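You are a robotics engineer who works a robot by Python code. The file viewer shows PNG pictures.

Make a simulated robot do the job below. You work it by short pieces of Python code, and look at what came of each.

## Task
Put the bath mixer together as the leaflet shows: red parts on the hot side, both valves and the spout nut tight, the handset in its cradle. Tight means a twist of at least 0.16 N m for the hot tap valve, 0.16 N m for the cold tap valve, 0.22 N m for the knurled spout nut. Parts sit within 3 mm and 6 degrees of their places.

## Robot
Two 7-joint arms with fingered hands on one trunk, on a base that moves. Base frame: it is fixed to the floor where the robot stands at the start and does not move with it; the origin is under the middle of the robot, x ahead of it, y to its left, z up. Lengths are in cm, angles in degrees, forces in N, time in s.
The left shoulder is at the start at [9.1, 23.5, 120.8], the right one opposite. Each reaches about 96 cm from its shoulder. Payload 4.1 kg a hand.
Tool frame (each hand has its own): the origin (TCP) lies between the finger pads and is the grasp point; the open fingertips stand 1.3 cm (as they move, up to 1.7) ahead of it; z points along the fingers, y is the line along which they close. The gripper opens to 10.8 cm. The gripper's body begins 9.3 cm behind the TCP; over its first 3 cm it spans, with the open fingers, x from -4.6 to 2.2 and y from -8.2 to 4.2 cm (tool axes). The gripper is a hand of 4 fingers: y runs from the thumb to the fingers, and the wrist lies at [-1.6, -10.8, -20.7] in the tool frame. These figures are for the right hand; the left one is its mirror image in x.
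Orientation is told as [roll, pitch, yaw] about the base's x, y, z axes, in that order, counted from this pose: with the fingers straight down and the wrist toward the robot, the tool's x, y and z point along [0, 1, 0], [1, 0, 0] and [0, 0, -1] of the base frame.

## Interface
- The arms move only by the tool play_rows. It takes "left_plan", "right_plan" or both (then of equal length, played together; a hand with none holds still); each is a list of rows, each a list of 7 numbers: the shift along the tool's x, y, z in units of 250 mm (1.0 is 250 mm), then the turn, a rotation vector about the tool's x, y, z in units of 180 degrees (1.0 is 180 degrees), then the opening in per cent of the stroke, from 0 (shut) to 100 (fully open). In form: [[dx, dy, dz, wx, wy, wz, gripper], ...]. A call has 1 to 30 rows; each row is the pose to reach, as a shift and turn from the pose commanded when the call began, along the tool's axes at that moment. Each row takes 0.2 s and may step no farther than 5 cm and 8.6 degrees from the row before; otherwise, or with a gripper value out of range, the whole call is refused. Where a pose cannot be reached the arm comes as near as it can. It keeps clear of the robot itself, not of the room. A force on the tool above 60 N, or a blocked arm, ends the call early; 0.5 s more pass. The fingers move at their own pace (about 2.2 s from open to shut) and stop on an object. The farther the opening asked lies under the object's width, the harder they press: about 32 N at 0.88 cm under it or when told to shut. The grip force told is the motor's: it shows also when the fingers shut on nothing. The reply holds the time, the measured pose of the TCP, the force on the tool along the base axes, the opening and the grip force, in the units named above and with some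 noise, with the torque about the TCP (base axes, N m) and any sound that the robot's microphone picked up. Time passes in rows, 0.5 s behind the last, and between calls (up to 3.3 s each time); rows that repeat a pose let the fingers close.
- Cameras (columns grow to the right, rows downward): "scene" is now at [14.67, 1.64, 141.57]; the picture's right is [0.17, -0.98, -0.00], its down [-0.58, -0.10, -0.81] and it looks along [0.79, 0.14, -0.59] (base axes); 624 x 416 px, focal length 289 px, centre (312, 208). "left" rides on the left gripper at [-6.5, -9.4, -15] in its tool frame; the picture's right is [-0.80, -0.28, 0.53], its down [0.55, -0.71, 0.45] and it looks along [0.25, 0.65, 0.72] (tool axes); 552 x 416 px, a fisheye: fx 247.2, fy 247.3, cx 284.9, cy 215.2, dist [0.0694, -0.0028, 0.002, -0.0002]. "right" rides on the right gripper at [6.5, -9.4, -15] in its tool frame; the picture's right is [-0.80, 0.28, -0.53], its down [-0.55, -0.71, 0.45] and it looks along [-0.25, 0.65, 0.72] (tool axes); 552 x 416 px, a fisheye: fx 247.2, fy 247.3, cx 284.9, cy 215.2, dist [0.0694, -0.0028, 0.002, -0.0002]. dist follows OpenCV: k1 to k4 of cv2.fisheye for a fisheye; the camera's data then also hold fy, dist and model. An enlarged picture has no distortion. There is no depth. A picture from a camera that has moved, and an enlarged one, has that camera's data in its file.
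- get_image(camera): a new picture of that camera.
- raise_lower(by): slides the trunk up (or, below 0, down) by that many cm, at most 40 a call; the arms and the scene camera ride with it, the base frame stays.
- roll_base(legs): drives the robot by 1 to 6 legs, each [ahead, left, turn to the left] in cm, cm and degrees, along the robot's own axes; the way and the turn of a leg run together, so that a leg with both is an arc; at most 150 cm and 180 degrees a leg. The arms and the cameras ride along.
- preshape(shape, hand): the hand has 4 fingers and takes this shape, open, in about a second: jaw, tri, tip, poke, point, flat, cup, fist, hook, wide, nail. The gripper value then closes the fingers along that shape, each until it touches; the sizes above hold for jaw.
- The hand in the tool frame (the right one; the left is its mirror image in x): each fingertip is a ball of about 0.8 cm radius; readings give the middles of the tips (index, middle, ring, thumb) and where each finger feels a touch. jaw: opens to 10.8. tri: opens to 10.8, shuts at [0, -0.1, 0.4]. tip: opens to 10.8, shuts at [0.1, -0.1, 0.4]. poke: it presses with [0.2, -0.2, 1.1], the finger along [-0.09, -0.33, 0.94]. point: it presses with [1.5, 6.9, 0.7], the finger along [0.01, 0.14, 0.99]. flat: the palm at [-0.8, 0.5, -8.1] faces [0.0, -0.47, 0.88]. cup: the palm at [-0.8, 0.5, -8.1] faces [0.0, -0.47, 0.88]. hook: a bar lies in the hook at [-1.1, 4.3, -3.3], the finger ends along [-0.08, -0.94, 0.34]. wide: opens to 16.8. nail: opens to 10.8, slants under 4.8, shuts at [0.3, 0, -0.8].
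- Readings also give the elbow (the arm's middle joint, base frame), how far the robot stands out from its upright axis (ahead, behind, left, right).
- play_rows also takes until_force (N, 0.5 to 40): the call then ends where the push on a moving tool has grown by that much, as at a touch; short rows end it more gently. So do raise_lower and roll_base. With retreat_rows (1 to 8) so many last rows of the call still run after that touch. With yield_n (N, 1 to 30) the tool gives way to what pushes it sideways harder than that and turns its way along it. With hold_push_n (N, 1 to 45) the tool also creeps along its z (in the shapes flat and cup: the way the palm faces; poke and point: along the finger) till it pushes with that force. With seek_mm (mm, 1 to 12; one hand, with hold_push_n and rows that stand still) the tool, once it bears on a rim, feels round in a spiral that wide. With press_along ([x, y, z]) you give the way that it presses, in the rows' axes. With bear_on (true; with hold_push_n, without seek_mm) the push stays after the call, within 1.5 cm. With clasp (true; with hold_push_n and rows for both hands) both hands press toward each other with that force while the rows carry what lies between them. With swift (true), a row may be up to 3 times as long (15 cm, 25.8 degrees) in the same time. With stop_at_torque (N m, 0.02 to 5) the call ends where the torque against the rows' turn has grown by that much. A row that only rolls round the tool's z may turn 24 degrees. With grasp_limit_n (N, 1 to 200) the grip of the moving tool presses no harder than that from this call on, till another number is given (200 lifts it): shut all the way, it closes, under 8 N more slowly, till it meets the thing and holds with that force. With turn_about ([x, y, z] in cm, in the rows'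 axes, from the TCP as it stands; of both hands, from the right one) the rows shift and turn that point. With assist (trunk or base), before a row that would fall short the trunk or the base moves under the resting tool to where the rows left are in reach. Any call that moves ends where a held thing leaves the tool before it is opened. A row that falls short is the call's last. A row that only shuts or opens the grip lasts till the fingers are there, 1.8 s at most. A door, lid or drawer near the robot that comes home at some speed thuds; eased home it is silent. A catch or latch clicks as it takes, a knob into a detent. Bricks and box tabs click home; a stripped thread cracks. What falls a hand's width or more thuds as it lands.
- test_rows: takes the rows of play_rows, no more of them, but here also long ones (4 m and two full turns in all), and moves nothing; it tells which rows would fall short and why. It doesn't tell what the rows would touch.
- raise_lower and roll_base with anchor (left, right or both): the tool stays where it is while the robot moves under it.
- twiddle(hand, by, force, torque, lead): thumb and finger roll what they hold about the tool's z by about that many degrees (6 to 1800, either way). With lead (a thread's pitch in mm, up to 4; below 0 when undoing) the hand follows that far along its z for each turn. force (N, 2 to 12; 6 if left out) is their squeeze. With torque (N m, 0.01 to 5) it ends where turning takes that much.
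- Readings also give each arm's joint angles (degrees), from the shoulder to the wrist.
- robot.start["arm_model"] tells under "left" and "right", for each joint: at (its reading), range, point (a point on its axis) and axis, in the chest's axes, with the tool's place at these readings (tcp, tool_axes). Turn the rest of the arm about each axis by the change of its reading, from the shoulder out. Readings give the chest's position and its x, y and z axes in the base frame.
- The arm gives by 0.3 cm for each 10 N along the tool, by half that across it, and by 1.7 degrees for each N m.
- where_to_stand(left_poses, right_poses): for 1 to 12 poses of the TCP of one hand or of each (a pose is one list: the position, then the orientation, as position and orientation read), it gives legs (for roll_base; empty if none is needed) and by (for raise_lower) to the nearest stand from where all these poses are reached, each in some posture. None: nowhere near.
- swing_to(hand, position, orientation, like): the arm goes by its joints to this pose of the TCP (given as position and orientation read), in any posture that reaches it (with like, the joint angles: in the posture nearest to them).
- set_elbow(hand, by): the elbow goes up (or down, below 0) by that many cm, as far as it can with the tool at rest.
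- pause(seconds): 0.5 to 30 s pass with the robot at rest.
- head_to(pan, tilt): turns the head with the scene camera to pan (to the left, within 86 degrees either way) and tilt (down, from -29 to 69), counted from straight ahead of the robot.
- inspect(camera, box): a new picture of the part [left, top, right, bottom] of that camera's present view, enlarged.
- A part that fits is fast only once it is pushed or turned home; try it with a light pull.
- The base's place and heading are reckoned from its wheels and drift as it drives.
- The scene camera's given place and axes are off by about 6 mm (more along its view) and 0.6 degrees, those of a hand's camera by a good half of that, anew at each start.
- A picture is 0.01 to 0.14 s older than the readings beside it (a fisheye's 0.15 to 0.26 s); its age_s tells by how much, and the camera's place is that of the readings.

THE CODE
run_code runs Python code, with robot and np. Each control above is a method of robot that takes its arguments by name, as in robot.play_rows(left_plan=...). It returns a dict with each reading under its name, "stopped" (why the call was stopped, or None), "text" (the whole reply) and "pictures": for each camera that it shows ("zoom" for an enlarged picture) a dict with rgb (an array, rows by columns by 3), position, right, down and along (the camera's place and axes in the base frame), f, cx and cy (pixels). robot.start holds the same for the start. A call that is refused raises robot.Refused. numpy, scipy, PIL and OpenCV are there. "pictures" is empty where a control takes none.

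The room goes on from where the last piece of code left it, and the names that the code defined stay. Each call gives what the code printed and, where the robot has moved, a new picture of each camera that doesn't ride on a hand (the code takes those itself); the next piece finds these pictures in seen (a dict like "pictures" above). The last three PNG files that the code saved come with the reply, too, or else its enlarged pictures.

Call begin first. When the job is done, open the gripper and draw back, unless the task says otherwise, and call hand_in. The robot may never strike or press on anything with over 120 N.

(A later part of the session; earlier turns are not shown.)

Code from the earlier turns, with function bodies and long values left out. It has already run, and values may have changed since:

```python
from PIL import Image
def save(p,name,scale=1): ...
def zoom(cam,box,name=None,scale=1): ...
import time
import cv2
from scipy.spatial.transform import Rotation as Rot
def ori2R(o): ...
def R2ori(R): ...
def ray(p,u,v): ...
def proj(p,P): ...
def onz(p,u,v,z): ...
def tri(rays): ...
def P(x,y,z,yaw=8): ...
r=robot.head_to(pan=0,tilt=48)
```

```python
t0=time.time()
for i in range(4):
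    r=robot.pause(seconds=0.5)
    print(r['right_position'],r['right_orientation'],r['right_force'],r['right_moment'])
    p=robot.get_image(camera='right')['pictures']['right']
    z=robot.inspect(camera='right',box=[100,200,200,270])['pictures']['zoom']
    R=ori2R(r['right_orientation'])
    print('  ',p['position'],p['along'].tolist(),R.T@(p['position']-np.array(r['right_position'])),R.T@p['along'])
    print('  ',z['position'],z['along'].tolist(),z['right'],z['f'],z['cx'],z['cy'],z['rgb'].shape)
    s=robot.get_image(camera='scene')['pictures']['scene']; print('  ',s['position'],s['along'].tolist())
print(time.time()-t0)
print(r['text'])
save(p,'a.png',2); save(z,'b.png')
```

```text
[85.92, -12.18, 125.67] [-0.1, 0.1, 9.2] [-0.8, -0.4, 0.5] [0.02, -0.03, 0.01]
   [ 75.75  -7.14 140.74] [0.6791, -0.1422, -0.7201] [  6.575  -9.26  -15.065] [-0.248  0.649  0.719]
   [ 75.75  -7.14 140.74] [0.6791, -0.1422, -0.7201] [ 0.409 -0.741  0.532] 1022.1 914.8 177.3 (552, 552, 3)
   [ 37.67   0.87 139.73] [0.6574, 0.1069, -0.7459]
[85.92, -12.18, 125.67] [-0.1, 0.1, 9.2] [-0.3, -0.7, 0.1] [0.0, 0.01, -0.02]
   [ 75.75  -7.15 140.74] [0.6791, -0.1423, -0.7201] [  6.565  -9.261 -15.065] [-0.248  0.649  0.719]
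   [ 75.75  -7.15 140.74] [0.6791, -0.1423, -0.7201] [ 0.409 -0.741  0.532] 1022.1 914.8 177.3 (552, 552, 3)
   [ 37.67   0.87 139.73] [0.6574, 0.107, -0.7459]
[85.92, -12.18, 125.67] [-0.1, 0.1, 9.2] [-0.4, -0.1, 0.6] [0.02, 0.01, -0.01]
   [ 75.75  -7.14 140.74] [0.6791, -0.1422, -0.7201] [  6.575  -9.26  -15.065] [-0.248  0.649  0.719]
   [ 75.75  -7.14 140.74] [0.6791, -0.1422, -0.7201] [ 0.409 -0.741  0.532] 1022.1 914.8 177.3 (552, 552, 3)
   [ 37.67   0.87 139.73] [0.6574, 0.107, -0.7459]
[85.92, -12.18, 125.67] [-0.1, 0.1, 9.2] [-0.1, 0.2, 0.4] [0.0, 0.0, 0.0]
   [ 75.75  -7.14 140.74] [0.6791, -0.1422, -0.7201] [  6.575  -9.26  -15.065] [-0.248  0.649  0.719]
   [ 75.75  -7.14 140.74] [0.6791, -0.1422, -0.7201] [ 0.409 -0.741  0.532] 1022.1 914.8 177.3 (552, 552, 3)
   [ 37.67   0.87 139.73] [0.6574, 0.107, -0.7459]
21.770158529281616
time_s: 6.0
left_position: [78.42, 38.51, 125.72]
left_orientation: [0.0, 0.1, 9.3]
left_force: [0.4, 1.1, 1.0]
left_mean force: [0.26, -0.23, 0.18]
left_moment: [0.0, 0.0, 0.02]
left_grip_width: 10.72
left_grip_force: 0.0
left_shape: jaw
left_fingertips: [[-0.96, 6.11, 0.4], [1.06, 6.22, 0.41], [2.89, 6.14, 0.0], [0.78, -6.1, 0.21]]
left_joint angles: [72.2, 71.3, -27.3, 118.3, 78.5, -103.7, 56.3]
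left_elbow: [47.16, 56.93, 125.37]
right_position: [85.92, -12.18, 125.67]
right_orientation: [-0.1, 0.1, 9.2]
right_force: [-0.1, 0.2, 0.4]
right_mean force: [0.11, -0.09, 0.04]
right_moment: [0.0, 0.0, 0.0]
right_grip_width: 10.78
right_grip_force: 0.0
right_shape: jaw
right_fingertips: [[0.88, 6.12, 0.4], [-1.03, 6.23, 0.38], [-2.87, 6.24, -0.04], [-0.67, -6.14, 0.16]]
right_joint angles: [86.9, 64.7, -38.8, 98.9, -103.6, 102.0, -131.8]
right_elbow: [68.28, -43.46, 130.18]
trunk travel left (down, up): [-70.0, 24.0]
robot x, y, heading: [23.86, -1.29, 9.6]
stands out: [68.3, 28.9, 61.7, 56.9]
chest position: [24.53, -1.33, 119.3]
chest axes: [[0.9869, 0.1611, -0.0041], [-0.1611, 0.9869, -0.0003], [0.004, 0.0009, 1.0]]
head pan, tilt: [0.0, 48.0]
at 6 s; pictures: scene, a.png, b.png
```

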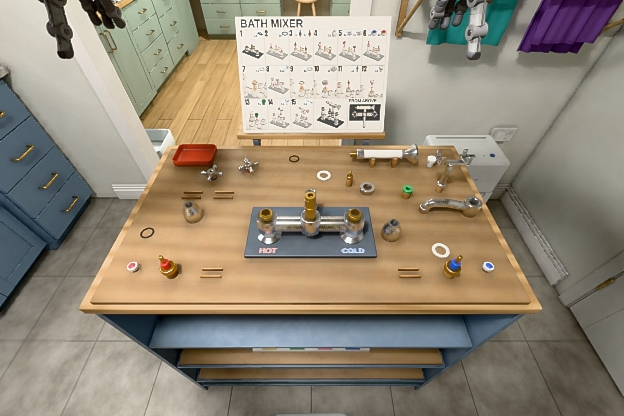

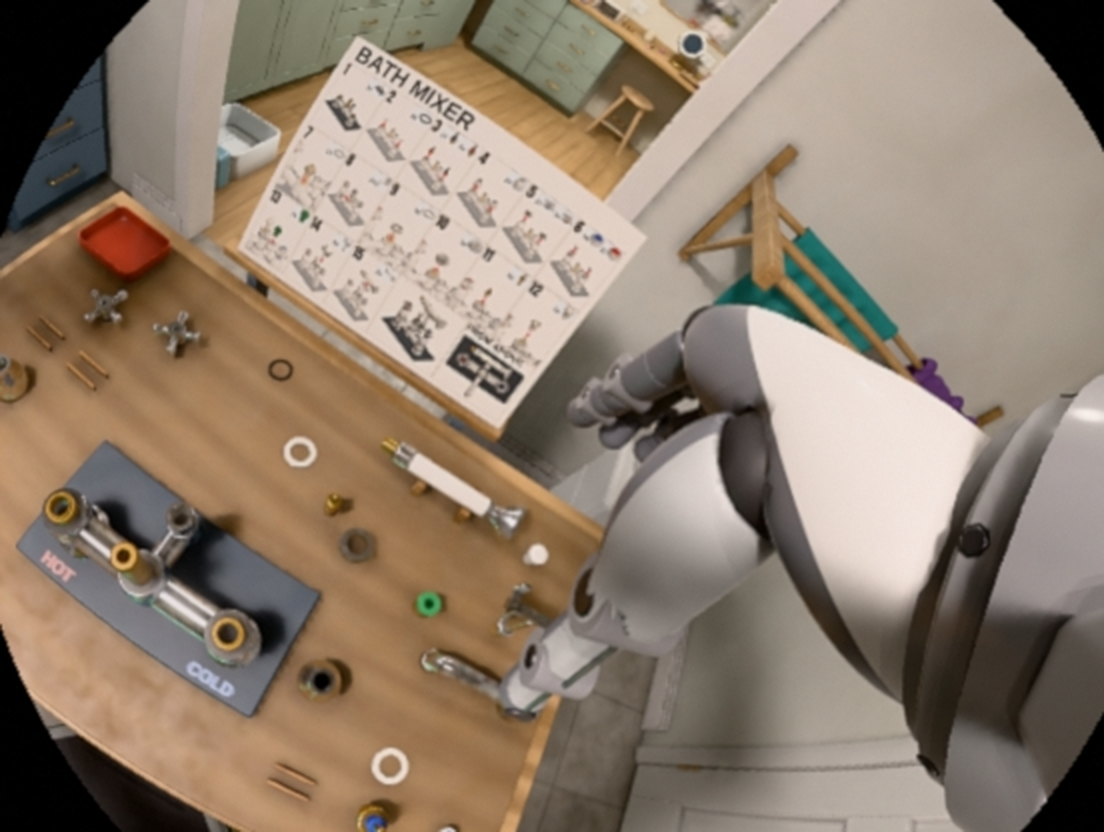

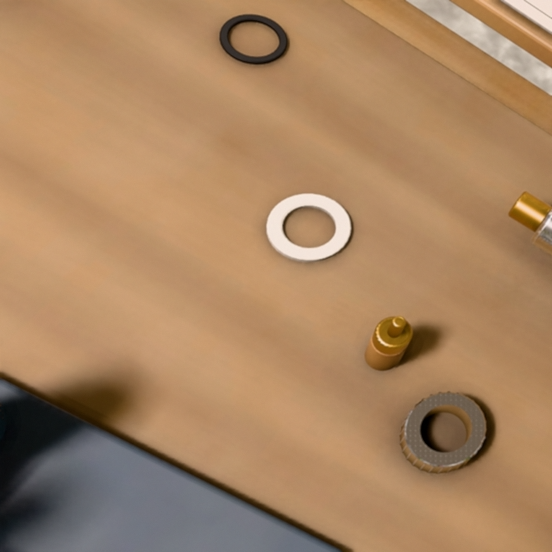

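```python
WY=9.3; WO=np.array([23.87,-1.29,0]); RW=Rot.from_euler('z',WY,degrees=True).as_matrix()
def b2w(p): return RW.T@(np.array(p,float)-WO)
def w2b(p): return RW@np.array(p,float)+WO
def Rw(yaw=0,pitch=0,roll=0): return ori2R([roll,pitch,yaw])
S={'r':r}; G={'left':100.,'right':100.}
def upd(r):
    if 'left_position' in r: S['r']=r
    return r
def pose(h,r=None):
    r=r or S['r']; return b2w(r[h+'_position']),RW.T@ori2R(r[h+'_orientation'])
def frc(h,r=None,mean=True):
    r=r or S['r']; f=r.get(h+'_mean force') if mean else None
    return RW.T@np.array(f if f is not None else r[h+'_force'],float)
KNOWN=None
def rep(h,r=None,tips=False):
    r=r or S['r']; p,R=pose(h,r)
    print(h,'t',r['time_s'],'p',p.round(2),'o',R2ori(R).round(1),'F',frc(h,r).round(1),'M',(RW.T@np.array(r[h+'_moment'])).round(2),'w',r[h+'_grip_width'],'gf',r[h+'_grip_force'],'stop',r.get('stopped'))
    std=('position','orientation','force','mean force','moment','grip_width','grip_force','shape','fingertips','joint angles','elbow')
    for ln in r['text'].split('\n'):
        k=ln.split(':')[0]
        if any(k==hh+'_'+s for hh in('left','right') for s in std) or k in('time_s','trunk travel left (down, up)','robot x, y, heading','stands out','chest position','chest axes','head pan, tilt'): continue
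        print('    |',ln)
    if tips: print('    tips',r[h+'_fingertips'],'q',r[h+'_joint angles'])
def mkrows(h,p1,R1=None,g=None,step=3.,astep=6.,n=None,hold=0,start=None):
    p0,Rc=start or pose(h); R1=Rc if R1 is None else R1
    d=Rc.T@(np.array(p1,float)-p0); w=Rot.from_matrix(Rc.T@R1).as_rotvec()
    if n is None: n=max(1,int(np.ceil(max(np.linalg.norm(d)/step,np.degrees(np.linalg.norm(w))/astep))))
    g=G[h] if g is None else g
    ts=np.arange(1,n+1)/n
    if n>=4: ts=ts-0.35*np.sin(2*np.pi*ts)/(2*np.pi)
    rows=[list(d*t/25)+list(w*t/np.pi)+[g] for t in ts]
    return [[float(x) for x in r_] for r_ in rows+[rows[-1]]*hold]
def play(h,rows,**kw):
    r=robot.play_rows(**{h+'_plan':rows},**kw); G[h]=rows[-1][6]; return upd(r)
def test(h,p,R):
    rows=mkrows(h,p,R,step=8,astep=12); return robot.test_rows(**{h+'_plan':rows})['text']
def go(h,p,R=None,g=None,step=3.,astep=6.,fix=1,quiet=False,tol=0.03,**kw):
    p=np.array(p,float); R=pose(h)[1] if R is None else R
    rows=mkrows(h,p,R,g,step,astep)
    if len(rows)>30:
        p0,Rc=pose(h); w=Rot.from_matrix(Rc.T@R).as_rotvec()
        r=go(h,(p0+p)/2,Rc@Rot.from_rotvec(w/2).as_matrix(),g,step,astep,fix=0,quiet=True,**kw)
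        if r.get('stopped'): rep(h); return r
        return go(h,p,R,g,step,astep,fix,quiet,tol,**kw)
    r=play(h,rows,**kw)
    for i in range(fix):
        if r.get('stopped'): break
        pm,Rm=pose(h); e=np.linalg.norm(pm-p); ea=np.degrees(Rot.from_matrix(Rm.T@R).magnitude())
        if e>1.0 or ea>3: print('!! short',e,ea); break
        if e<tol and ea<0.2: break
        r=play(h,mkrows(h,p,R,n=1,hold=1),**kw)
    if not quiet or r.get('stopped'): rep(h)
    return r
def wait(s=0.5): return upd(robot.pause(seconds=s))
def shape(h,s):
    r=upd(robot.preshape(shape=s,hand=h)); G[h]=100.; return r
def head(pan,tilt): return upd(robot.head_to(pan=pan,tilt=tilt))
def trunk(by,**kw): return upd(robot.raise_lower(by=by,**kw))
rep('left');rep('right')
for h,sg in(('right',1),('left',-1)):
  for yaw in (0,45,90):
    for p in ([52,0,96],[52,0,118]):
        print(h,yaw,p,test(h,p,Rw(yaw*sg)).replace('\n',' | ')[:400])
```

```text
left t 6.0 p [ 60.26  30.46 125.72] o [ 0.   0.1 -0. ] F [ 0.2 -0.3  0.2] M [0.   0.   0.02] w 10.72 gf 0.0 stop None
right t 6.0 p [ 59.47 -20.77 125.67] o [-0.1  0.1 -0.1] F [ 0.1 -0.1  0. ] M [0. 0. 0.] w 10.78 gf 0.0 stop None
right 0 [52, 0, 96] every row is in reach | right fingertips at the last pose, as now bent (base frame): [[80.9, 9.0, 95.7], [81.3, 7.1, 95.7], [81.6, 5.4, 96.1], [69.1, 5.4, 95.8]]
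right 0 [52, 0, 118] every row is in reach | right fingertips at the last pose, as now bent (base frame): [[80.9, 9.0, 117.7], [81.3, 7.1, 117.7], [81.6, 5.3, 118.1], [69.1, 5.4, 117.9]]
right 45 [52, 0, 96] every row is in reach | right fingertips at the last pose, as now bent (base frame): [[77.9, 12.6, 95.7], [79.5, 11.6, 95.7], [80.9, 10.5, 96.1], [72.1, 1.8, 95.8]]
right 45 [52, 0, 118] every row is in reach | right fingertips at the last pose, as now bent (base frame): [[77.8, 12.6, 117.7], [79.5, 11.5, 117.7], [80.9, 10.5, 118.1], [72.0, 1.7, 117.8]]
right 90 [52, 0, 96] right hand would fall short: row 5, 6, 7, 8 (row 5: joint 7 at its end (1 is at the shoulder); short by 1.2 cm and 3.0 degrees; another posture of the arm reaches the last pose; with assist the robot looks for a place from which the rows are in reach) | right fingertips at the last pose, as now bent (base frame): [[73.2, 13.0, 95.7], [75.0, 13.4, 95.7], [76.8, 13.7, 96.1], [76.7, 1.2, 95.8]]
right 90 [52, 0, 118] right hand would fall short: row 5, 6, 7, 8 (row 5: joint 7 at its end (1 is at the shoulder); short by 0.9 cm and 3.0 degrees; another posture of the arm reaches the last pose; with assist the robot looks for a place from which the rows are in reach) | right fingertips at the last pose, as now bent (base frame): [[73.1, 13.0, 117.7], [75.0, 13.4, 117.7], [76.8, 13.7, 118.1], [76.7, 1.2, 117.8]]
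left 0 [52, 0, 96] every row is in reach | left fingertips at the last pose, as now bent (base frame): [[81.2, 7.1, 95.7], [81.0, 9.0, 95.7], [80.7, 10.8, 96.1], [68.9, 6.7, 95.9]]
left 0 [52, 0, 118] every row is in reach | left fingertips at the last pose, as now bent (base frame): [[81.2, 7.1, 117.7], [81.0, 9.0, 117.7], [80.7, 10.8, 118.1], [68.9, 6.7, 117.9]]
left 45 [52, 0, 96] every row is in reach | left fingertips at the last pose, as now bent (base frame): [[79.5, 2.7, 95.7], [80.7, 4.2, 95.7], [81.7, 5.7, 96.1], [70.5, 11.2, 95.9]]
left 45 [52, 0, 118] every row is in reach | left fingertips at the last pose, as now bent (base frame): [[79.5, 2.7, 117.7], [80.7, 4.2, 117.7], [81.7, 5.7, 118.1], [70.5, 11.2, 117.9]]
left 90 [52, 0, 96] every row is in reach | left fingertips at the last pose, as now bent (base frame): [[75.2, 0.9, 95.7], [77.0, 1.1, 95.7], [78.8, 1.4, 96.1], [74.8, 13.2, 95.9]]
left 90 [52, 0, 118] every row is in reach | left fingertips at the last pose, as now bent (base frame): [[75.1, 0.9, 117.7], [77.0, 1.1, 117.7], [78.8, 1.4, 118.1], [74.7, 13.2, 117.9]]
at 6 s; pictures: scene
```

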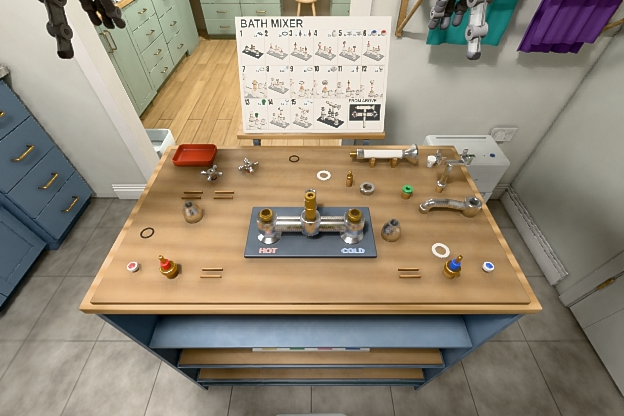

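```python
def swing(h,p,R,like=None):
    kw={} if like is None else {'like':list(like)}
    r=robot.swing_to(hand=h,position=[float(x) for x in w2b(p)],orientation=[float(x) for x in R2ori(RW@R)],**kw); return upd(r)
try:
    r=swing('right',[55,-28,126],Rw(0),like=[75,70,-30,115,78,-103,55]); rep('right',tips=True)
except robot.Refused as e: print(e)
```

```text
right t 11.3 p [ 55.   -28.01 125.99] o [-0.2 -0.1 -0. ] F [-0.6 -0.2 -0.6] M [0.   0.02 0.  ] w 10.79 gf 0.0 stop None
    tips [[0.88, 6.12, 0.4], [-1.03, 6.23, 0.38], [-2.87, 6.24, -0.04], [-0.67, -6.14, 0.16]] q [78.6, 79.1, -34.3, 128.1, 86.4, -99.0, 65.8]
at 11 s; pictures: scene
```

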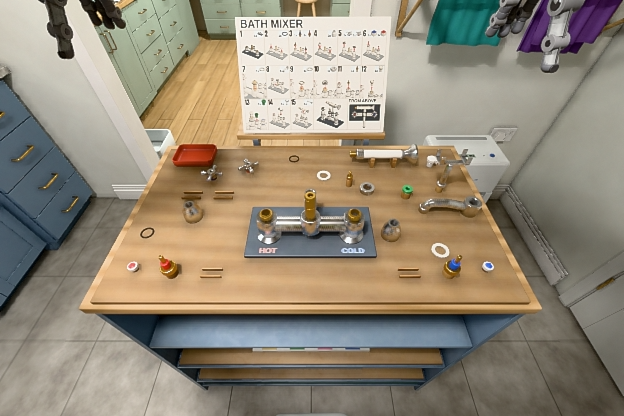

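```python
CAL={c:np.zeros(6) for c in('scene','left','right')}
def topic(p,cam):
    q=dict(cam=cam,rgb=p['rgb'],f=p['f'],cx=p['cx'],cy=p['cy'],dist=p.get('dist'),fy=p.get('fy',p['f']))
    M=RW.T@np.array([p['right'],p['down'],p['along']],float).T
    U,_,Vt=np.linalg.svd(M); q['R_raw']=U@Vt; q['p_raw']=b2w(p['position'])
    q['tool']={h:pose(h) for h in('left','right')}
    return recal(q)
def recal(q,c=None):
    c=CAL[q['cam']] if c is None else c
    R=q['R_raw']@Rot.from_rotvec(c[:3]).as_matrix()
    q['position']=q['p_raw']+q['R_raw']@c[3:]; q['right'],q['down'],q['along']=R.T; q['R']=R
    return q
FULL={}
def full(cam):
    q=topic(robot.get_image(camera=cam)['pictures'][cam],cam); FULL[cam]=(S['r']['time_s'],q); return q
def cur(cam):
    if cam in FULL and FULL[cam][0]==S['r']['time_s']: return recal(FULL[cam][1])
    return full(cam)
def look(cam,P,half=3.):
    q=cur(cam); P=np.array(P,float); u,v=proj(q,P); d=np.linalg.norm(P-q['position'])
    H,W_=q['rgb'].shape[:2]
    if not(0<u<W_ and 0<v<H): return None
    hp=max(half*q['f']/d,12)
    hx=hp*1.5 if cam=='scene' else hp
    box=[int(round(x)) for x in(max(0,u-hx),max(0,v-hp),min(W_,u+hx),min(H,v+hp))]
    return topic(robot.inspect(camera=cam,box=box)['pictures']['zoom'],cam)
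def projN(q,Ps):
    d=(np.asarray(Ps,float)-q['position'])@q['R']
    if q['dist'] is not None:
        r=np.hypot(d[...,0],d[...,1]); th=np.arctan2(r,d[...,2]); k=q['dist']
        s=th*(1+k[0]*th**2+k[1]*th**4+k[2]*th**6+k[3]*th**8)/np.maximum(r,1e-9)
        return np.stack([q['cx']+q['f']*s*d[...,0],q['cy']+q['fy']*s*d[...,1]],-1)
    return np.stack([q['cx']+q['f']*d[...,0]/d[...,2],q['cy']+q['f']*d[...,1]/d[...,2]],-1)
def rect(q,C,half=3.,n=300):
    # top-down patch on plane z=C[2]; up=+X, right=-Y
    s=(np.arange(n)+.5)/n*2*half-half
    Pw=np.stack([C[0]-s[:,None]+0*s[None,:],C[1]-s[None,:]+0*s[:,None],np.full((n,n),C[2])],-1)
    uv=projN(q,Pw).astype(np.float32)
    return cv2.remap(q['rgb'],uv[...,0],uv[...,1],cv2.INTER_LINEAR),Pw
def blob(q,C,kind,rad,half=3.):
    im,Pw=rect(q,C,half); f=cv2.GaussianBlur(im.astype(np.float32),(0,0),1.0); n=im.shape[0]
    valid=im.sum(-1)>0
    if valid.mean()<0.3: return None,im
    if kind=='black': g=f[...,0]; bg=np.median(g[valid]); m=(g<(bg+np.percentile(g[valid],2))/2)&valid
    elif kind=='white': g=f[...,2]; bg=np.median(g[valid]); hi=np.percentile(g[valid],97); m=g>bg+0.65*(hi-bg)
    elif kind=='blue': m=(f[...,2]-f[...,0])>45
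    elif kind=='red': m=((f[...,0]-f[...,1])>55)&(f[...,1]-f[...,2]<18)
    cs,_=cv2.findContours(m.astype(np.uint8),cv2.RETR_EXTERNAL,cv2.CHAIN_APPROX_NONE)
    best=None; px=2*half/n
    for c in cs:
        if len(c)<20: continue
        (x,y),(a,b),an=cv2.fitEllipse(c); rr_=(a+b)/4*px
        fill=cv2.contourArea(c)/(np.pi*a*b/4)
        pts_=c[:,0,:]-[x,y]; ca,sa=np.cos(np.radians(an)),np.sin(np.radians(an))
        e=np.hypot((pts_@[ca,sa])/(a/2),(pts_@[-sa,ca])/(b/2))-1
        if abs(rr_-rad)<0.22*rad and np.abs(e).max()<0.08 and a/b>0.75: best=(x,y,rr_,a,b,an)
    im=im.copy()
    if best is None: return None,im
    x,y,rr_,a,b,an=best; cv2.ellipse(im,((x,y),(a,b),an),(0,255,0),1)
    return (np.array([C[0]-((y+.5)*px-half),C[1]-((x+.5)*px-half),C[2]]),rr_),im
def montage(ims,name,cols=6,size=None):
    if size: ims=[cv2.resize(i,size,interpolation=cv2.INTER_AREA if size[0]<i.shape[1] else cv2.INTER_CUBIC) for i in ims]
    h=max(i.shape[0] for i in ims); w=max(i.shape[1] for i in ims); cols=min(cols,len(ims)); rows=-(-len(ims)//cols)
    M=np.zeros((rows*h,cols*w,3),np.uint8)
    for k,i in enumerate(ims): M[k//cols*h:k//cols*h+i.shape[0],k%cols*w:k%cols*w+i.shape[1]]=i
    Image.fromarray(M).save(name)
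q=full('scene')
FE={'oL':['black',1.5,onz(q,147.5,233,86.8)],'oB':['black',1.5,onz(q,293.5,158.5,86.8)],'wB':['white',1.8,onz(q,323.5,175,86.9)],'wR':['white',1.8,onz(q,441,250,86.9)],
    'cR':['red',0.75,onz(q,132.5,265.5,88.6)],'cB':['blue',0.75,onz(q,489,265.5,88.6)]}
OBS=[]
def observe(cam,keys=None):
    ims=[]
    for k in keys or FE:
        kind,rad,C=FE[k]
        qq=cur(cam); d=C-qq['position']
        if d@qq['along']/np.linalg.norm(d)<0.5: continue
        z=look(cam,C,4.0)
        if z is None: continue
        res,im=blob(z,C,kind,rad); cv2.putText(im,k,(5,20),0,0.7,(255,255,0),2); ims.append(im)
        if res is not None:
            uv=projN(z,res[0]); o={kk:vv for kk,vv in z.items() if kk!='rgb'}; o.update(key=k,uv=uv,rad=res[1],t=S['r']['time_s']); OBS.append(o)
            print(cam,k,res[0].round(2),round(res[1],2))
    return ims
ims=observe('scene')+observe('left')+observe('right'); montage(ims,'a.png',size=(200,200))
```

```text
scene oL [53.64 37.42 86.8 ] 1.58
scene oB [80.35  5.   86.8 ] 1.59
scene wB [73.17 -3.39 86.9 ] 1.8
scene wR [ 48.84 -28.07  86.9 ] 1.8
scene cR [44.09 36.17 88.6 ] 0.71
scene cB [ 44.04 -35.84  88.6 ] 0.71
left oL [53.74 37.29 86.8 ] 1.55
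left oB [80.13  4.07 86.8 ] 1.57
left wB [72.65 -4.33 86.9 ] 1.81
left cR [44.27 36.33 88.6 ] 0.72
right oB [80.31  4.15 86.8 ] 1.57
right wB [72.97 -4.07 86.9 ] 1.79
right wR [ 48.41 -28.47  86.9 ] 1.79
right cB [ 43.79 -36.37  88.6 ] 0.71
at 11 s; pictures: a.png
```

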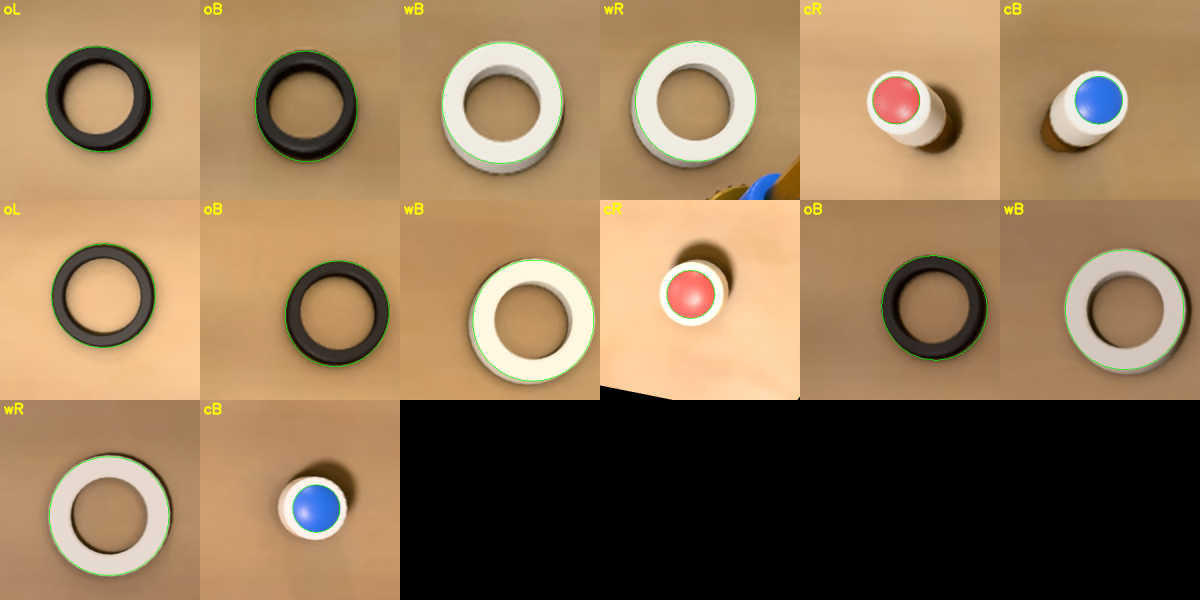

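```python
for k in FE: FE[k][2]=np.mean([onz(o,*o['uv'],FE[k][2][2]) for o in OBS if o['key']==k],0)
def reach(h,p,R):
    t=test(h,p,R); ok=t.startswith('every row')
    if not ok: print('UNREACH',h,np.round(p,1),t[:330])
    return ok
ims=[]
for p,ypr in [([55,-25,112],(-25,0,0)),([58,-22,110],(40,0,0)),([62,-12,112],(95,0,0)),([72,-8,110],(30,10,0)),([48,-14,114],(0,-20,10)),([56,-30,109],(10,20,-10))]:
    R=Rw(*ypr)
    if reach('right',p,R):
        go('right',p,R,fix=0); wait(0.5); ims+=observe('right')
montage(ims,'a.png',cols=8,size=(150,150))
```

```text
right t 12.8 p [ 54.91 -24.84 112.06] o [  0.1   0.  -24.9] F [-0.6 -0.3 -0.1] M [-0.05  0.03 -0.02] w 10.79 gf 0.1 stop None
    | right joints allow a turn about the tool's z of: [70.0, -260.0]
right oB [80.21  4.08 86.8 ] 1.57
right wB [72.89 -4.16 86.9 ] 1.79
right wR [ 48.3  -28.61  86.9 ] 1.8
right cB [ 43.72 -36.42  88.6 ] 0.71
right t 16.0 p [ 58.18 -21.97 110.03] o [ 0.4 -0.1 39.8] F [ 0.8  1.  -0.3] M [ 0.01 -0.01  0.03] w 10.79 gf 0.0 stop None
    | right joints allow a turn about the tool's z of: [140.0, -200.0]
right oL [54.  37.1 86.8] 1.62
right oB [80.36  4.37 86.8 ] 1.6
right wB [72.99 -3.86 86.9 ] 1.8
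right wR [ 48.3 -28.3  86.9] 1.79
right cR [44.62 35.69 88.6 ] 0.72
right t 19.4 p [ 61.92 -12.08 112.03] o [-0.3 -0.1 95.2] F [ 0.1 -0.7 -0.1] M [ 0.02 -0.01  0.02] w 10.79 gf 0.1 stop None
    | right joints allow a turn about the tool's z of: [230.0, -140.0]
right oL [53.71 37.55 86.8 ] 1.62
right wB [72.78 -3.71 86.9 ] 1.8
right wR [ 48.12 -28.23  86.9 ] 1.79
right cR [44.35 36.14 88.6 ] 0.73
right t 22.7 p [ 72.01  -8.09 109.99] o [-0.3 10.3 30.3] F [0.3 0.1 0.4] M [-0.   -0.01 -0.02] w 10.79 gf 0.0 stop None
    | right joints allow a turn about the tool's z of: [130.0, -80.0]
right oB [80.09  4.13 86.8 ] 1.56
right wB [72.67 -4.13 86.9 ] 1.79
UNREACH right [ 48 -14 114] right hand would fall short: row 3, 4 (row 3: joint 4, 6 at its end (1 is at the shoulder); short by 1.7 cm and 3.0 degrees; another posture of the arm reaches the last pose; with assist the robot looks for a place from which the rows are in reach)
right fingertips at the last pose, as now bent (base frame): [[79.0, -5.3, 115.9]
right t 25.6 p [ 55.8  -29.76 108.87] o [-9.8 19.9  9.8] F [ 0.2 -0.  -1.1] M [ 0.03 -0.01 -0.01] w 10.79 gf 0.0 stop None
    | right joints allow a turn about the tool's z of: [150.0, -200.0]
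right oB [80.31  4.29 86.8 ] 1.6
right wB [72.93 -3.95 86.9 ] 1.79
right wR [ 48.28 -28.47  86.9 ] 1.79
right cB [ 43.7  -36.32  88.6 ] 0.7
at 26 s; pictures: scene, a.png
```

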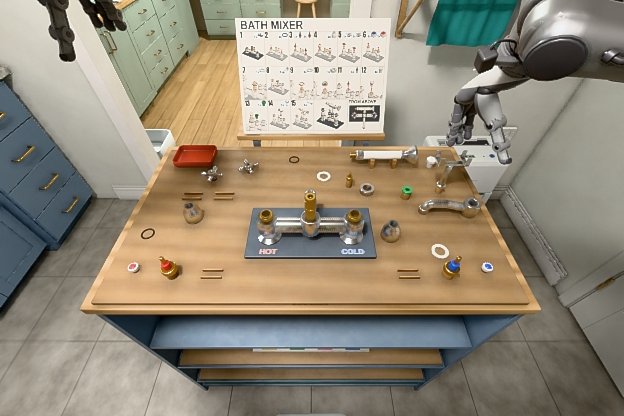

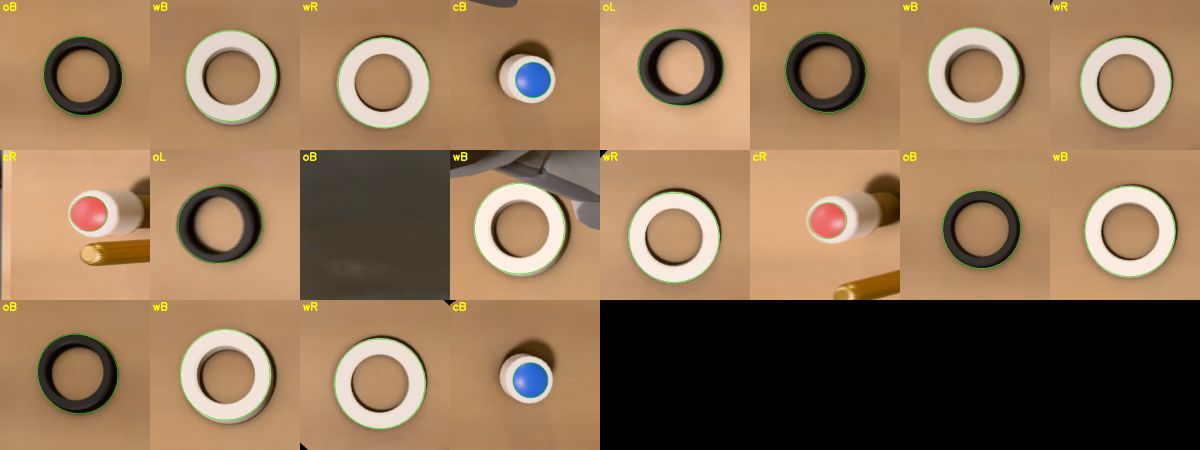

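```python
ims=[]
def survey(h,L):
    global ims
    for p,ypr in L:
        R=Rw(*ypr)
        if reach(h,p,R):
            go(h,p,R,fix=0,quiet=True); wait(0.5); ims+=observe(h)
survey('right',[([52,-30,100],(20,0,0)),([56,-25,112],(70,-15,15))])
go('right',[55,-35,122],Rw(20),fix=0)
survey('left',[([55,30,112],(25,0,0)),([58,27,108],(-40,0,0)),([62,14,112],(-95,0,0)),([74,16,108],(-30,10,0)),([56,32,108],(-10,20,10)),([52,36,100],(-20,0,0)),([56,25,112],(-70,-15,-15))])
go('left',[55,35,122],Rw(-20),fix=0)
for pan,tilt in[(0,48),(30,55),(-30,55),(0,65),(0,30)]:
    head(pan,tilt); wait(0.5); ims+=observe('scene')
head(0,50)
montage(ims,'a.png',cols=12,size=(100,100))
```

```text
right oB [80.43  4.32 86.8 ] 1.65
right wB [73.14 -3.88 86.9 ] 1.81
right wR [ 48.41 -28.42  86.9 ] 1.8
right cB [ 43.7  -36.32  88.6 ] 0.7
right oL [53.99 37.51 86.8 ] 1.63
right wR [ 48.23 -28.    86.9 ] 1.79
right t 33.9 p [ 54.81 -34.86 122.01] o [-0.1 -0.1 19.9] F [ 0.2  0.1 -0.4] M [0.   0.02 0.  ] w 10.79 gf 0.0 stop None
    | right joints allow a turn about the tool's z of: [160.0, -190.0]
left oL [53.72 37.27 86.8 ] 1.6
left oB [80.29  4.01 86.8 ] 1.59
left cR [44.29 36.29 88.6 ] 0.73
left oL [54.11 37.18 86.8 ] 1.56
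left oB [80.71  3.74 86.8 ] 1.61
left wB [73.19 -4.76 86.9 ] 1.83
left wR [ 48.07 -29.31  86.9 ] 1.83
left cR [44.53 36.2  88.6 ] 0.72
left cB [ 43.38 -36.6   88.6 ] 0.72
left wB [73.02 -4.81 86.9 ] 1.83
left wR [ 47.91 -29.26  86.9 ] 1.82
left cB [ 43.3  -36.66  88.6 ] 0.71
left oB [80.38  4.14 86.8 ] 1.57
left wB [72.81 -4.32 86.9 ] 1.83
left oL [53.98 37.12 86.8 ] 1.57
left oB [80.52  3.66 86.8 ] 1.6
left wB [73.03 -4.85 86.9 ] 1.83
left cR [44.45 36.14 88.6 ] 0.72
left oL [54.14 37.11 86.8 ] 1.58
left oB [80.81  3.48 86.8 ] 1.67
left wB [73.31 -5.11 86.9 ] 1.85
left wB [73.43 -4.77 86.9 ] 1.83
left wR [ 48.44 -29.15  86.9 ] 1.82
left cB [ 43.81 -36.33  88.6 ] 0.72
left t 56.9 p [ 54.92  35.01 122.01] o [ -0.2   0.1 -19.7] F [-0.3  0.4  0. ] M [-0.02 -0.04  0.02] w 10.74 gf 0.1 stop None
    | left joints allow a turn about the tool's z of: [180.0, -170.0]
scene oL [53.64 37.43 86.8 ] 1.58
scene oB [80.36  5.   86.8 ] 1.59
scene wB [73.18 -3.38 86.9 ] 1.8
scene wR [ 48.85 -28.07  86.9 ] 1.8
scene cR [44.09 36.18 88.6 ] 0.71
scene cB [ 44.04 -35.84  88.6 ] 0.71
scene oL [53.51 37.48 86.8 ] 1.57
scene oB [80.17  5.02 86.8 ] 1.6
scene wB [72.99 -3.37 86.9 ] 1.8
scene wR [ 48.66 -28.03  86.9 ] 1.8
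scene cR [43.94 36.24 88.6 ] 0.71
scene oB [80.47  5.05 86.8 ] 1.6
scene wB [73.29 -3.34 86.9 ] 1.8
scene wR [ 48.93 -28.01  86.9 ] 1.8
scene cB [ 44.1 -35.8  88.6] 0.71
scene oL [53.66 37.66 86.8 ] 1.59
scene oB [80.31  5.13 86.8 ] 1.61
scene wB [73.11 -3.25 86.9 ] 1.8
scene wR [ 48.72 -27.9   86.9 ] 1.79
scene cR [44.07 36.39 88.6 ] 0.71
scene cB [ 43.87 -35.63  88.6 ] 0.71
scene oL [53.67 37.18 86.8 ] 1.57
scene oB [80.43  4.8  86.8 ] 1.59
scene wB [73.26 -3.58 86.9 ] 1.8
scene wR [ 48.95 -28.3   86.9 ] 1.8
scene cR [44.15 35.95 88.6 ] 0.71
scene cB [ 44.17 -36.1   88.6 ] 0.71
at 67 s; pictures: scene, a.png
```

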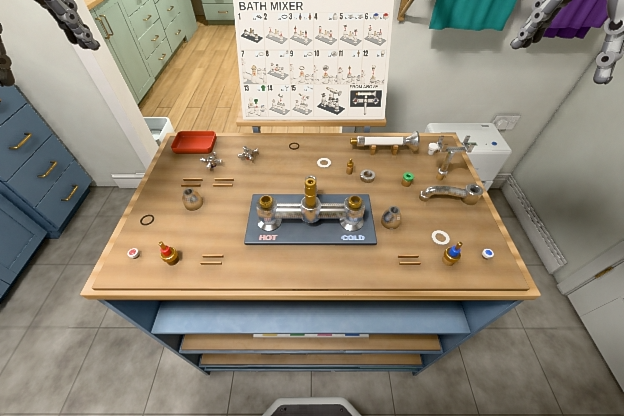

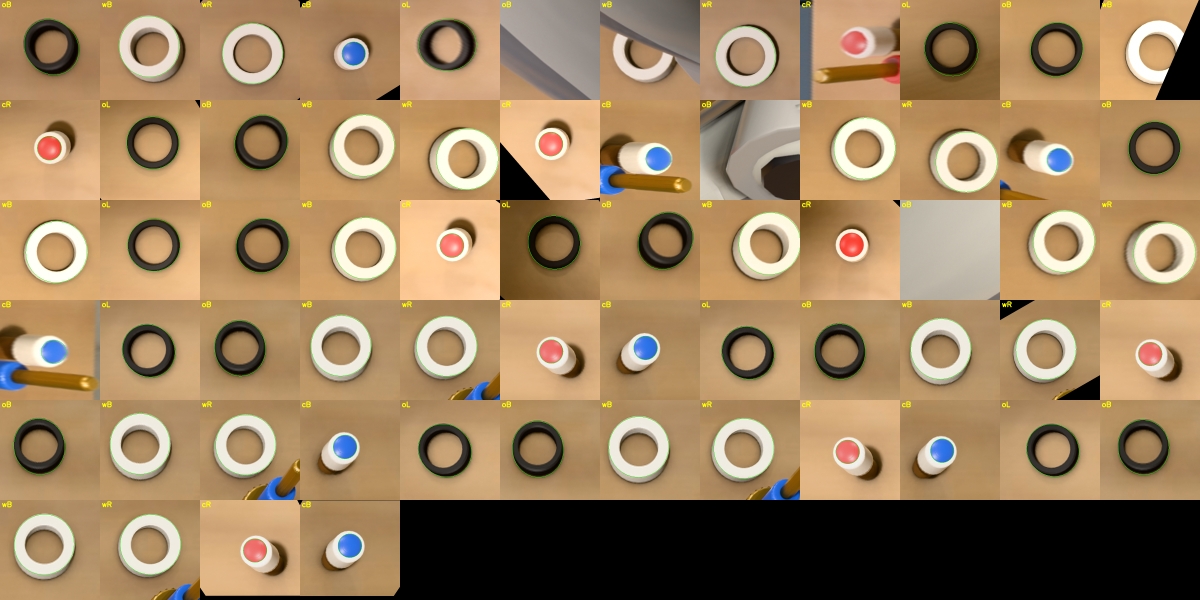

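```python
from scipy.optimize import least_squares
cams=['scene','left','right']; keys=list(FE)
def BA(use_f=False):
    def unpack(x): return {c:x[6*i:6*i+6] for i,c in enumerate(cams)},{k:x[18+3*i:21+3*i] for i,k in enumerate(keys)},x[18+3*len(keys):]
    def res(x,raw=False):
        c,Pt,fs=unpack(x); out=[]
        for o in OBS:
            oo=recal(dict(o),c[o['cam']]); 
            if use_f: oo['cx']=o['cx']
            O,d=ray(oo,*o['uv'])
            if use_f:
                dc=oo['R'].T@d; dc[:2]/=1+fs[cams.index(o['cam'])]; d=oo['R']@dc; d/=np.linalg.norm(d)
            e=Pt[o['key']]-O; e=e-d*(e@d); out.append(e)
        out=np.array(out)
        if raw: return out
        pri=np.concatenate([np.r_[c[k][:3]/0.01,c[k][3:]/0.6] for k in cams]+[fs/0.01])
        return np.r_[out.ravel()/0.03,pri]
    x0=np.r_[np.zeros(18),np.concatenate([FE[k][2] for k in keys]),np.zeros(3)]
    s=least_squares(res,x0,loss='soft_l1'); c,Pt,fs=unpack(s.x); e=res(s.x,True)
    for k in cams: print(k,np.degrees(c[k][:3]),c[k][3:],'rms',np.sqrt(np.mean([ee@ee for ee,o in zip(e,OBS) if o['cam']==k])))
    print(Pt,fs); return c,Pt,e
c,Pt,e=BA(); 
for ee,o in zip(e,OBS):
    if np.linalg.norm(ee)>0.06: print(o['cam'],o['key'],o['t'],ee)
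_=BA(True)
```

```text
scene [-0.085  0.355  0.414] [ 0.197 -0.13  -0.176] rms 0.024849388496053157
left [ 0.069 -0.099 -0.392] [0.398 0.164 0.275] rms 0.09474344156888066
right [-0.126 -0.195 -0.044] [ 0.131 -0.108 -0.171] rms 0.061447423023525335
{'oL': array([53.757, 36.739, 87.129]), 'oB': array([79.97 ,  4.143, 87.185]), 'wB': array([72.563, -4.108, 87.449]), 'wR': array([ 48.198, -28.353,  87.472]), 'cR': array([44.407, 35.787, 88.662]), 'cB': array([ 43.618, -36.332,  88.72 ])} [0. 0. 0.]
right oL 19.9 [ 0.109 -0.054 -0.086]
right wB 19.9 [ 0.009 -0.065 -0.026]
right cR 19.9 [ 0.106 -0.026 -0.072]
right oB 23.2 [0.085 0.048 0.048]
right wB 23.2 [0.095 0.03  0.024]
right oB 28.5 [0.003 0.055 0.065]
right wB 28.5 [-0.004  0.065  0.048]
right wR 31.5 [ 0.003 -0.073 -0.016]
left oB 36.5 [-0.058 -0.073 -0.017]
left cR 36.5 [-0.083  0.001  0.011]
left wB 43.1 [ 0.104 -0.002  0.044]
left wR 43.1 [ 0.163 -0.058  0.043]
left cB 43.1 [ 0.202 -0.063  0.032]
left oB 46.4 [-0.022 -0.057  0.006]
left oB 49.8 [-0.001  0.07  -0.039]
left wB 49.8 [ 0.012  0.067 -0.045]
left oL 51.5 [ 0.045 -0.057  0.013]
left wB 54.4 [-0.122 -0.113  0.046]
left wR 54.4 [-0.176 -0.053  0.095]
left cB 54.4 [-0.172 -0.03   0.086]
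scene wR 60.2 [ 0.026  0.056 -0.016]
scene [-0.092  0.355  0.413] [ 0.209 -0.14  -0.114] rms 0.02343638143663773
left [ 0.047 -0.132 -0.397] [0.429 0.144 0.404] rms 0.09566710031051961
right [-0.112 -0.235 -0.052] [ 0.164 -0.1   -0.223] rms 0.06014438208134645
{'oL': array([53.749, 36.72 , 87.138]), 'oB': array([79.957,  4.131, 87.197]), 'wB': array([72.56 , -4.117, 87.453]), 'wR': array([ 48.208, -28.367,  87.465]), 'cR': array([44.408, 35.763, 88.674]), 'cB': array([ 43.629, -36.347,  88.713])} [-0.001 -0.004  0.002]
at 67 s; pictures: none, as the robot has not moved
```

```python
for k in cams: CAL[k]=c[k].copy()
for k in keys: FE[k][2]=Pt[k].copy()
def Rt(yaw,tilt=0,side=0):
    # yaw about vertical, then tilt about tool x (positive: fingers swing toward tool +y), side about tool y
    return Rw(yaw)@Rot.from_euler('xy',[-tilt,side],degrees=True).as_matrix()
print(Rt(0,30)[:,2])
R=Rt(70,35); p=[52,-22,103]
if reach('right',p,R): go('right',p,R,fix=0)
wait(0.5)
q=full('right'); save(q,'a.png',1.5); print(q['position'])
zs=[look('scene',[52,9,95],2.5),look('scene',[52,-9,95],2.5),look('scene',[53,0,99],3.5)]
montage([z['rgb'] for z in zs],'b.png',cols=2)
zr=look('right',[53,-4,95],9); save(zr,'c.png',2)
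```

```text
[ 0.5    0.    -0.866]
right t 70.1 p [ 51.98 -22.16 102.96] o [  0.  -35.1  69.8] F [0.6 0.7 0.1] M [0.   0.03 0.02] w 10.79 gf 0.0 stop None
    | right joints allow a turn about the tool's z of: [20.0, -180.0]
[ 40.223 -35.167 110.078]
at 71 s; pictures: scene, a.png, b.png, c.png
```

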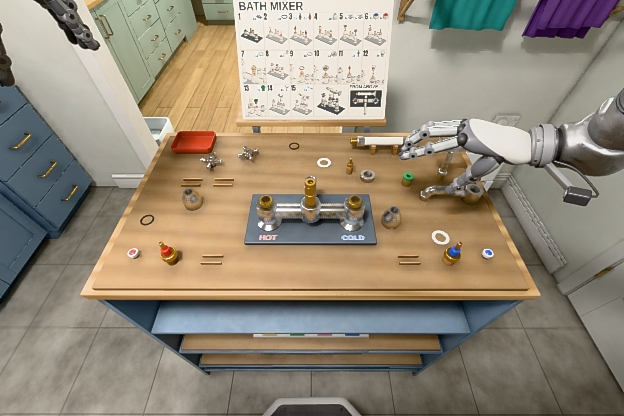

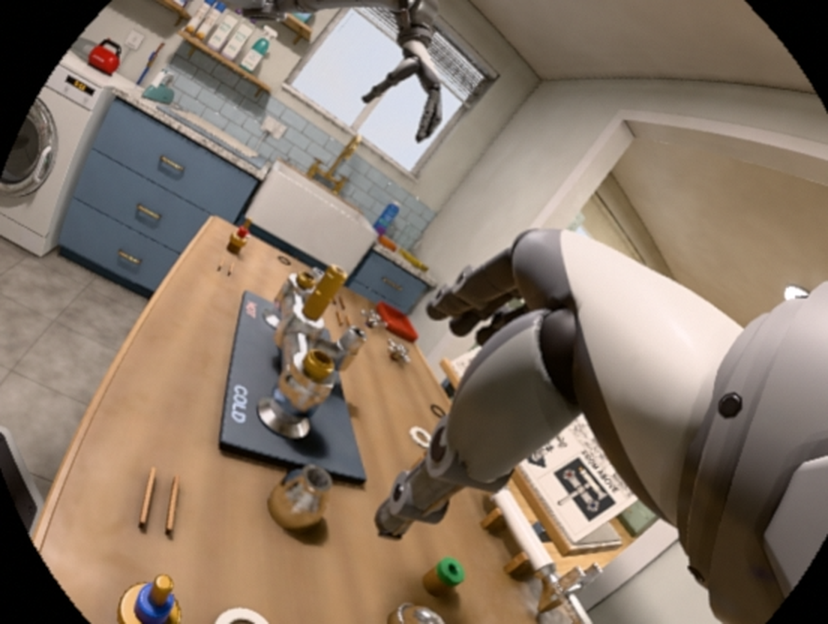

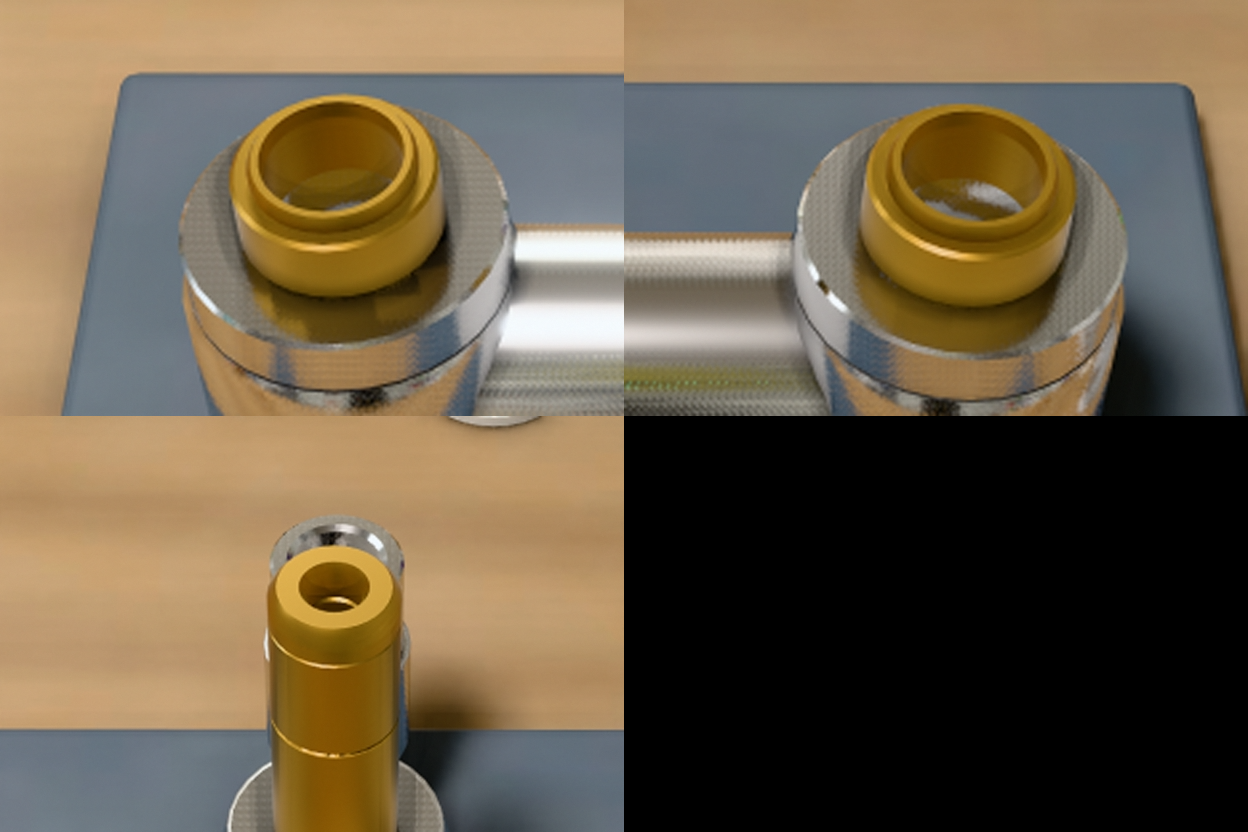

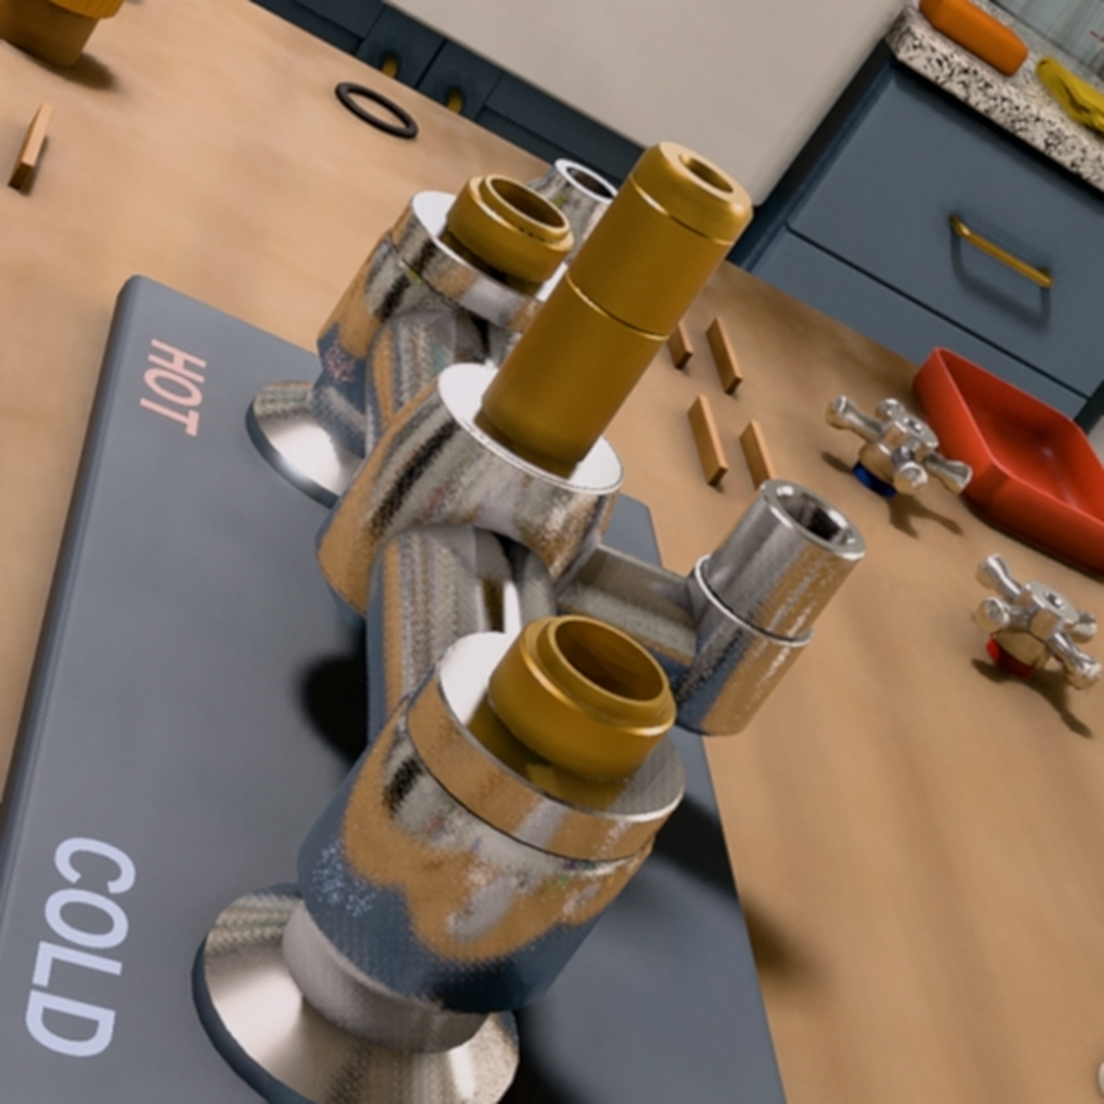

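```python
def upright(q,P,half=3.,n=600):
    P=np.array(P,float); a=P-q['position']; d=np.linalg.norm(a); a/=d
    r_=np.cross(a,[0,0,1.]); 
    if np.linalg.norm(r_)<0.05: r_=np.cross(a,[1.,0,0])
    r_/=np.linalg.norm(r_); dn=np.cross(a,r_)
    v=dict(cam=q['cam'],position=q['position'].copy(),R=np.array([r_,dn,a]).T,right=r_,down=dn,along=a,f=n/2/half*d,cx=(n-1)/2,cy=(n-1)/2,dist=None,tool=q['tool'])
    s=(np.arange(n)-(n-1)/2)/v['f']
    D=a[None,None]+s[None,:,None]*r_+s[:,None,None]*dn
    uv=projN(q,q['position']+D).astype(np.float32)
    v['rgb']=cv2.remap(q['rgb'],uv[...,0],uv[...,1],cv2.INTER_CUBIC); return v
def view(cam,P,half=3.,n=600):
    z=look(cam,P,half*(1.05 if cam=='scene' else 1.3)); return None if z is None else upright(z,P,half,n)
def circ(C,r_,nrm=(0,0,1),m=120):
    nrm=np.array(nrm,float); nrm/=np.linalg.norm(nrm); u=np.array([1.,0,0]); u=u-nrm*(u@nrm); u/=np.linalg.norm(u); v=np.cross(nrm,u); t=np.arange(m)/m*2*np.pi
    return np.array(C,float)+r_*(np.cos(t)[:,None]*u+np.sin(t)[:,None]*v)
def draw(v,circles=(),pts=(),lines=(),grid=False,gain=1.):
    im=np.clip(v['rgb'].astype(np.float32)*gain,0,255).astype(np.uint8).copy(); cols=[(0,255,0),(255,0,255),(0,255,255),(255,60,60),(60,60,255),(255,255,255)]
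    for i,cc in enumerate(circles):
        for u in projN(v,circ(*cc,m=72)): cv2.circle(im,(int(round(u[0]*16)),int(round(u[1]*16))),14,cols[i%6],-1,cv2.LINE_AA,4)
    for i,pp in enumerate(pts):
        u=projN(v,pp); cv2.drawMarker(im,(int(round(u[0])),int(round(u[1]))),cols[i%6],cv2.MARKER_CROSS,14,1)
    for i,(a,b) in enumerate(lines):
        u=projN(v,a);w=projN(v,b); cv2.line(im,tuple(int(round(x*16)) for x in u),tuple(int(round(x*16)) for x in w),cols[i%6],1,cv2.LINE_AA,4)
    return im
HOT=np.array([52.,9,95.3]);COLD=np.array([52.,-9,95.3])
V={'sH':upright(zs[0],HOT),'sC':upright(zs[1],COLD),'rH':view('right',HOT),'rC':view('right',COLD)}
montage([draw(v) for v in V.values()],'a.png',cols=2)
```

```text
at 71 s; pictures: a.png
```

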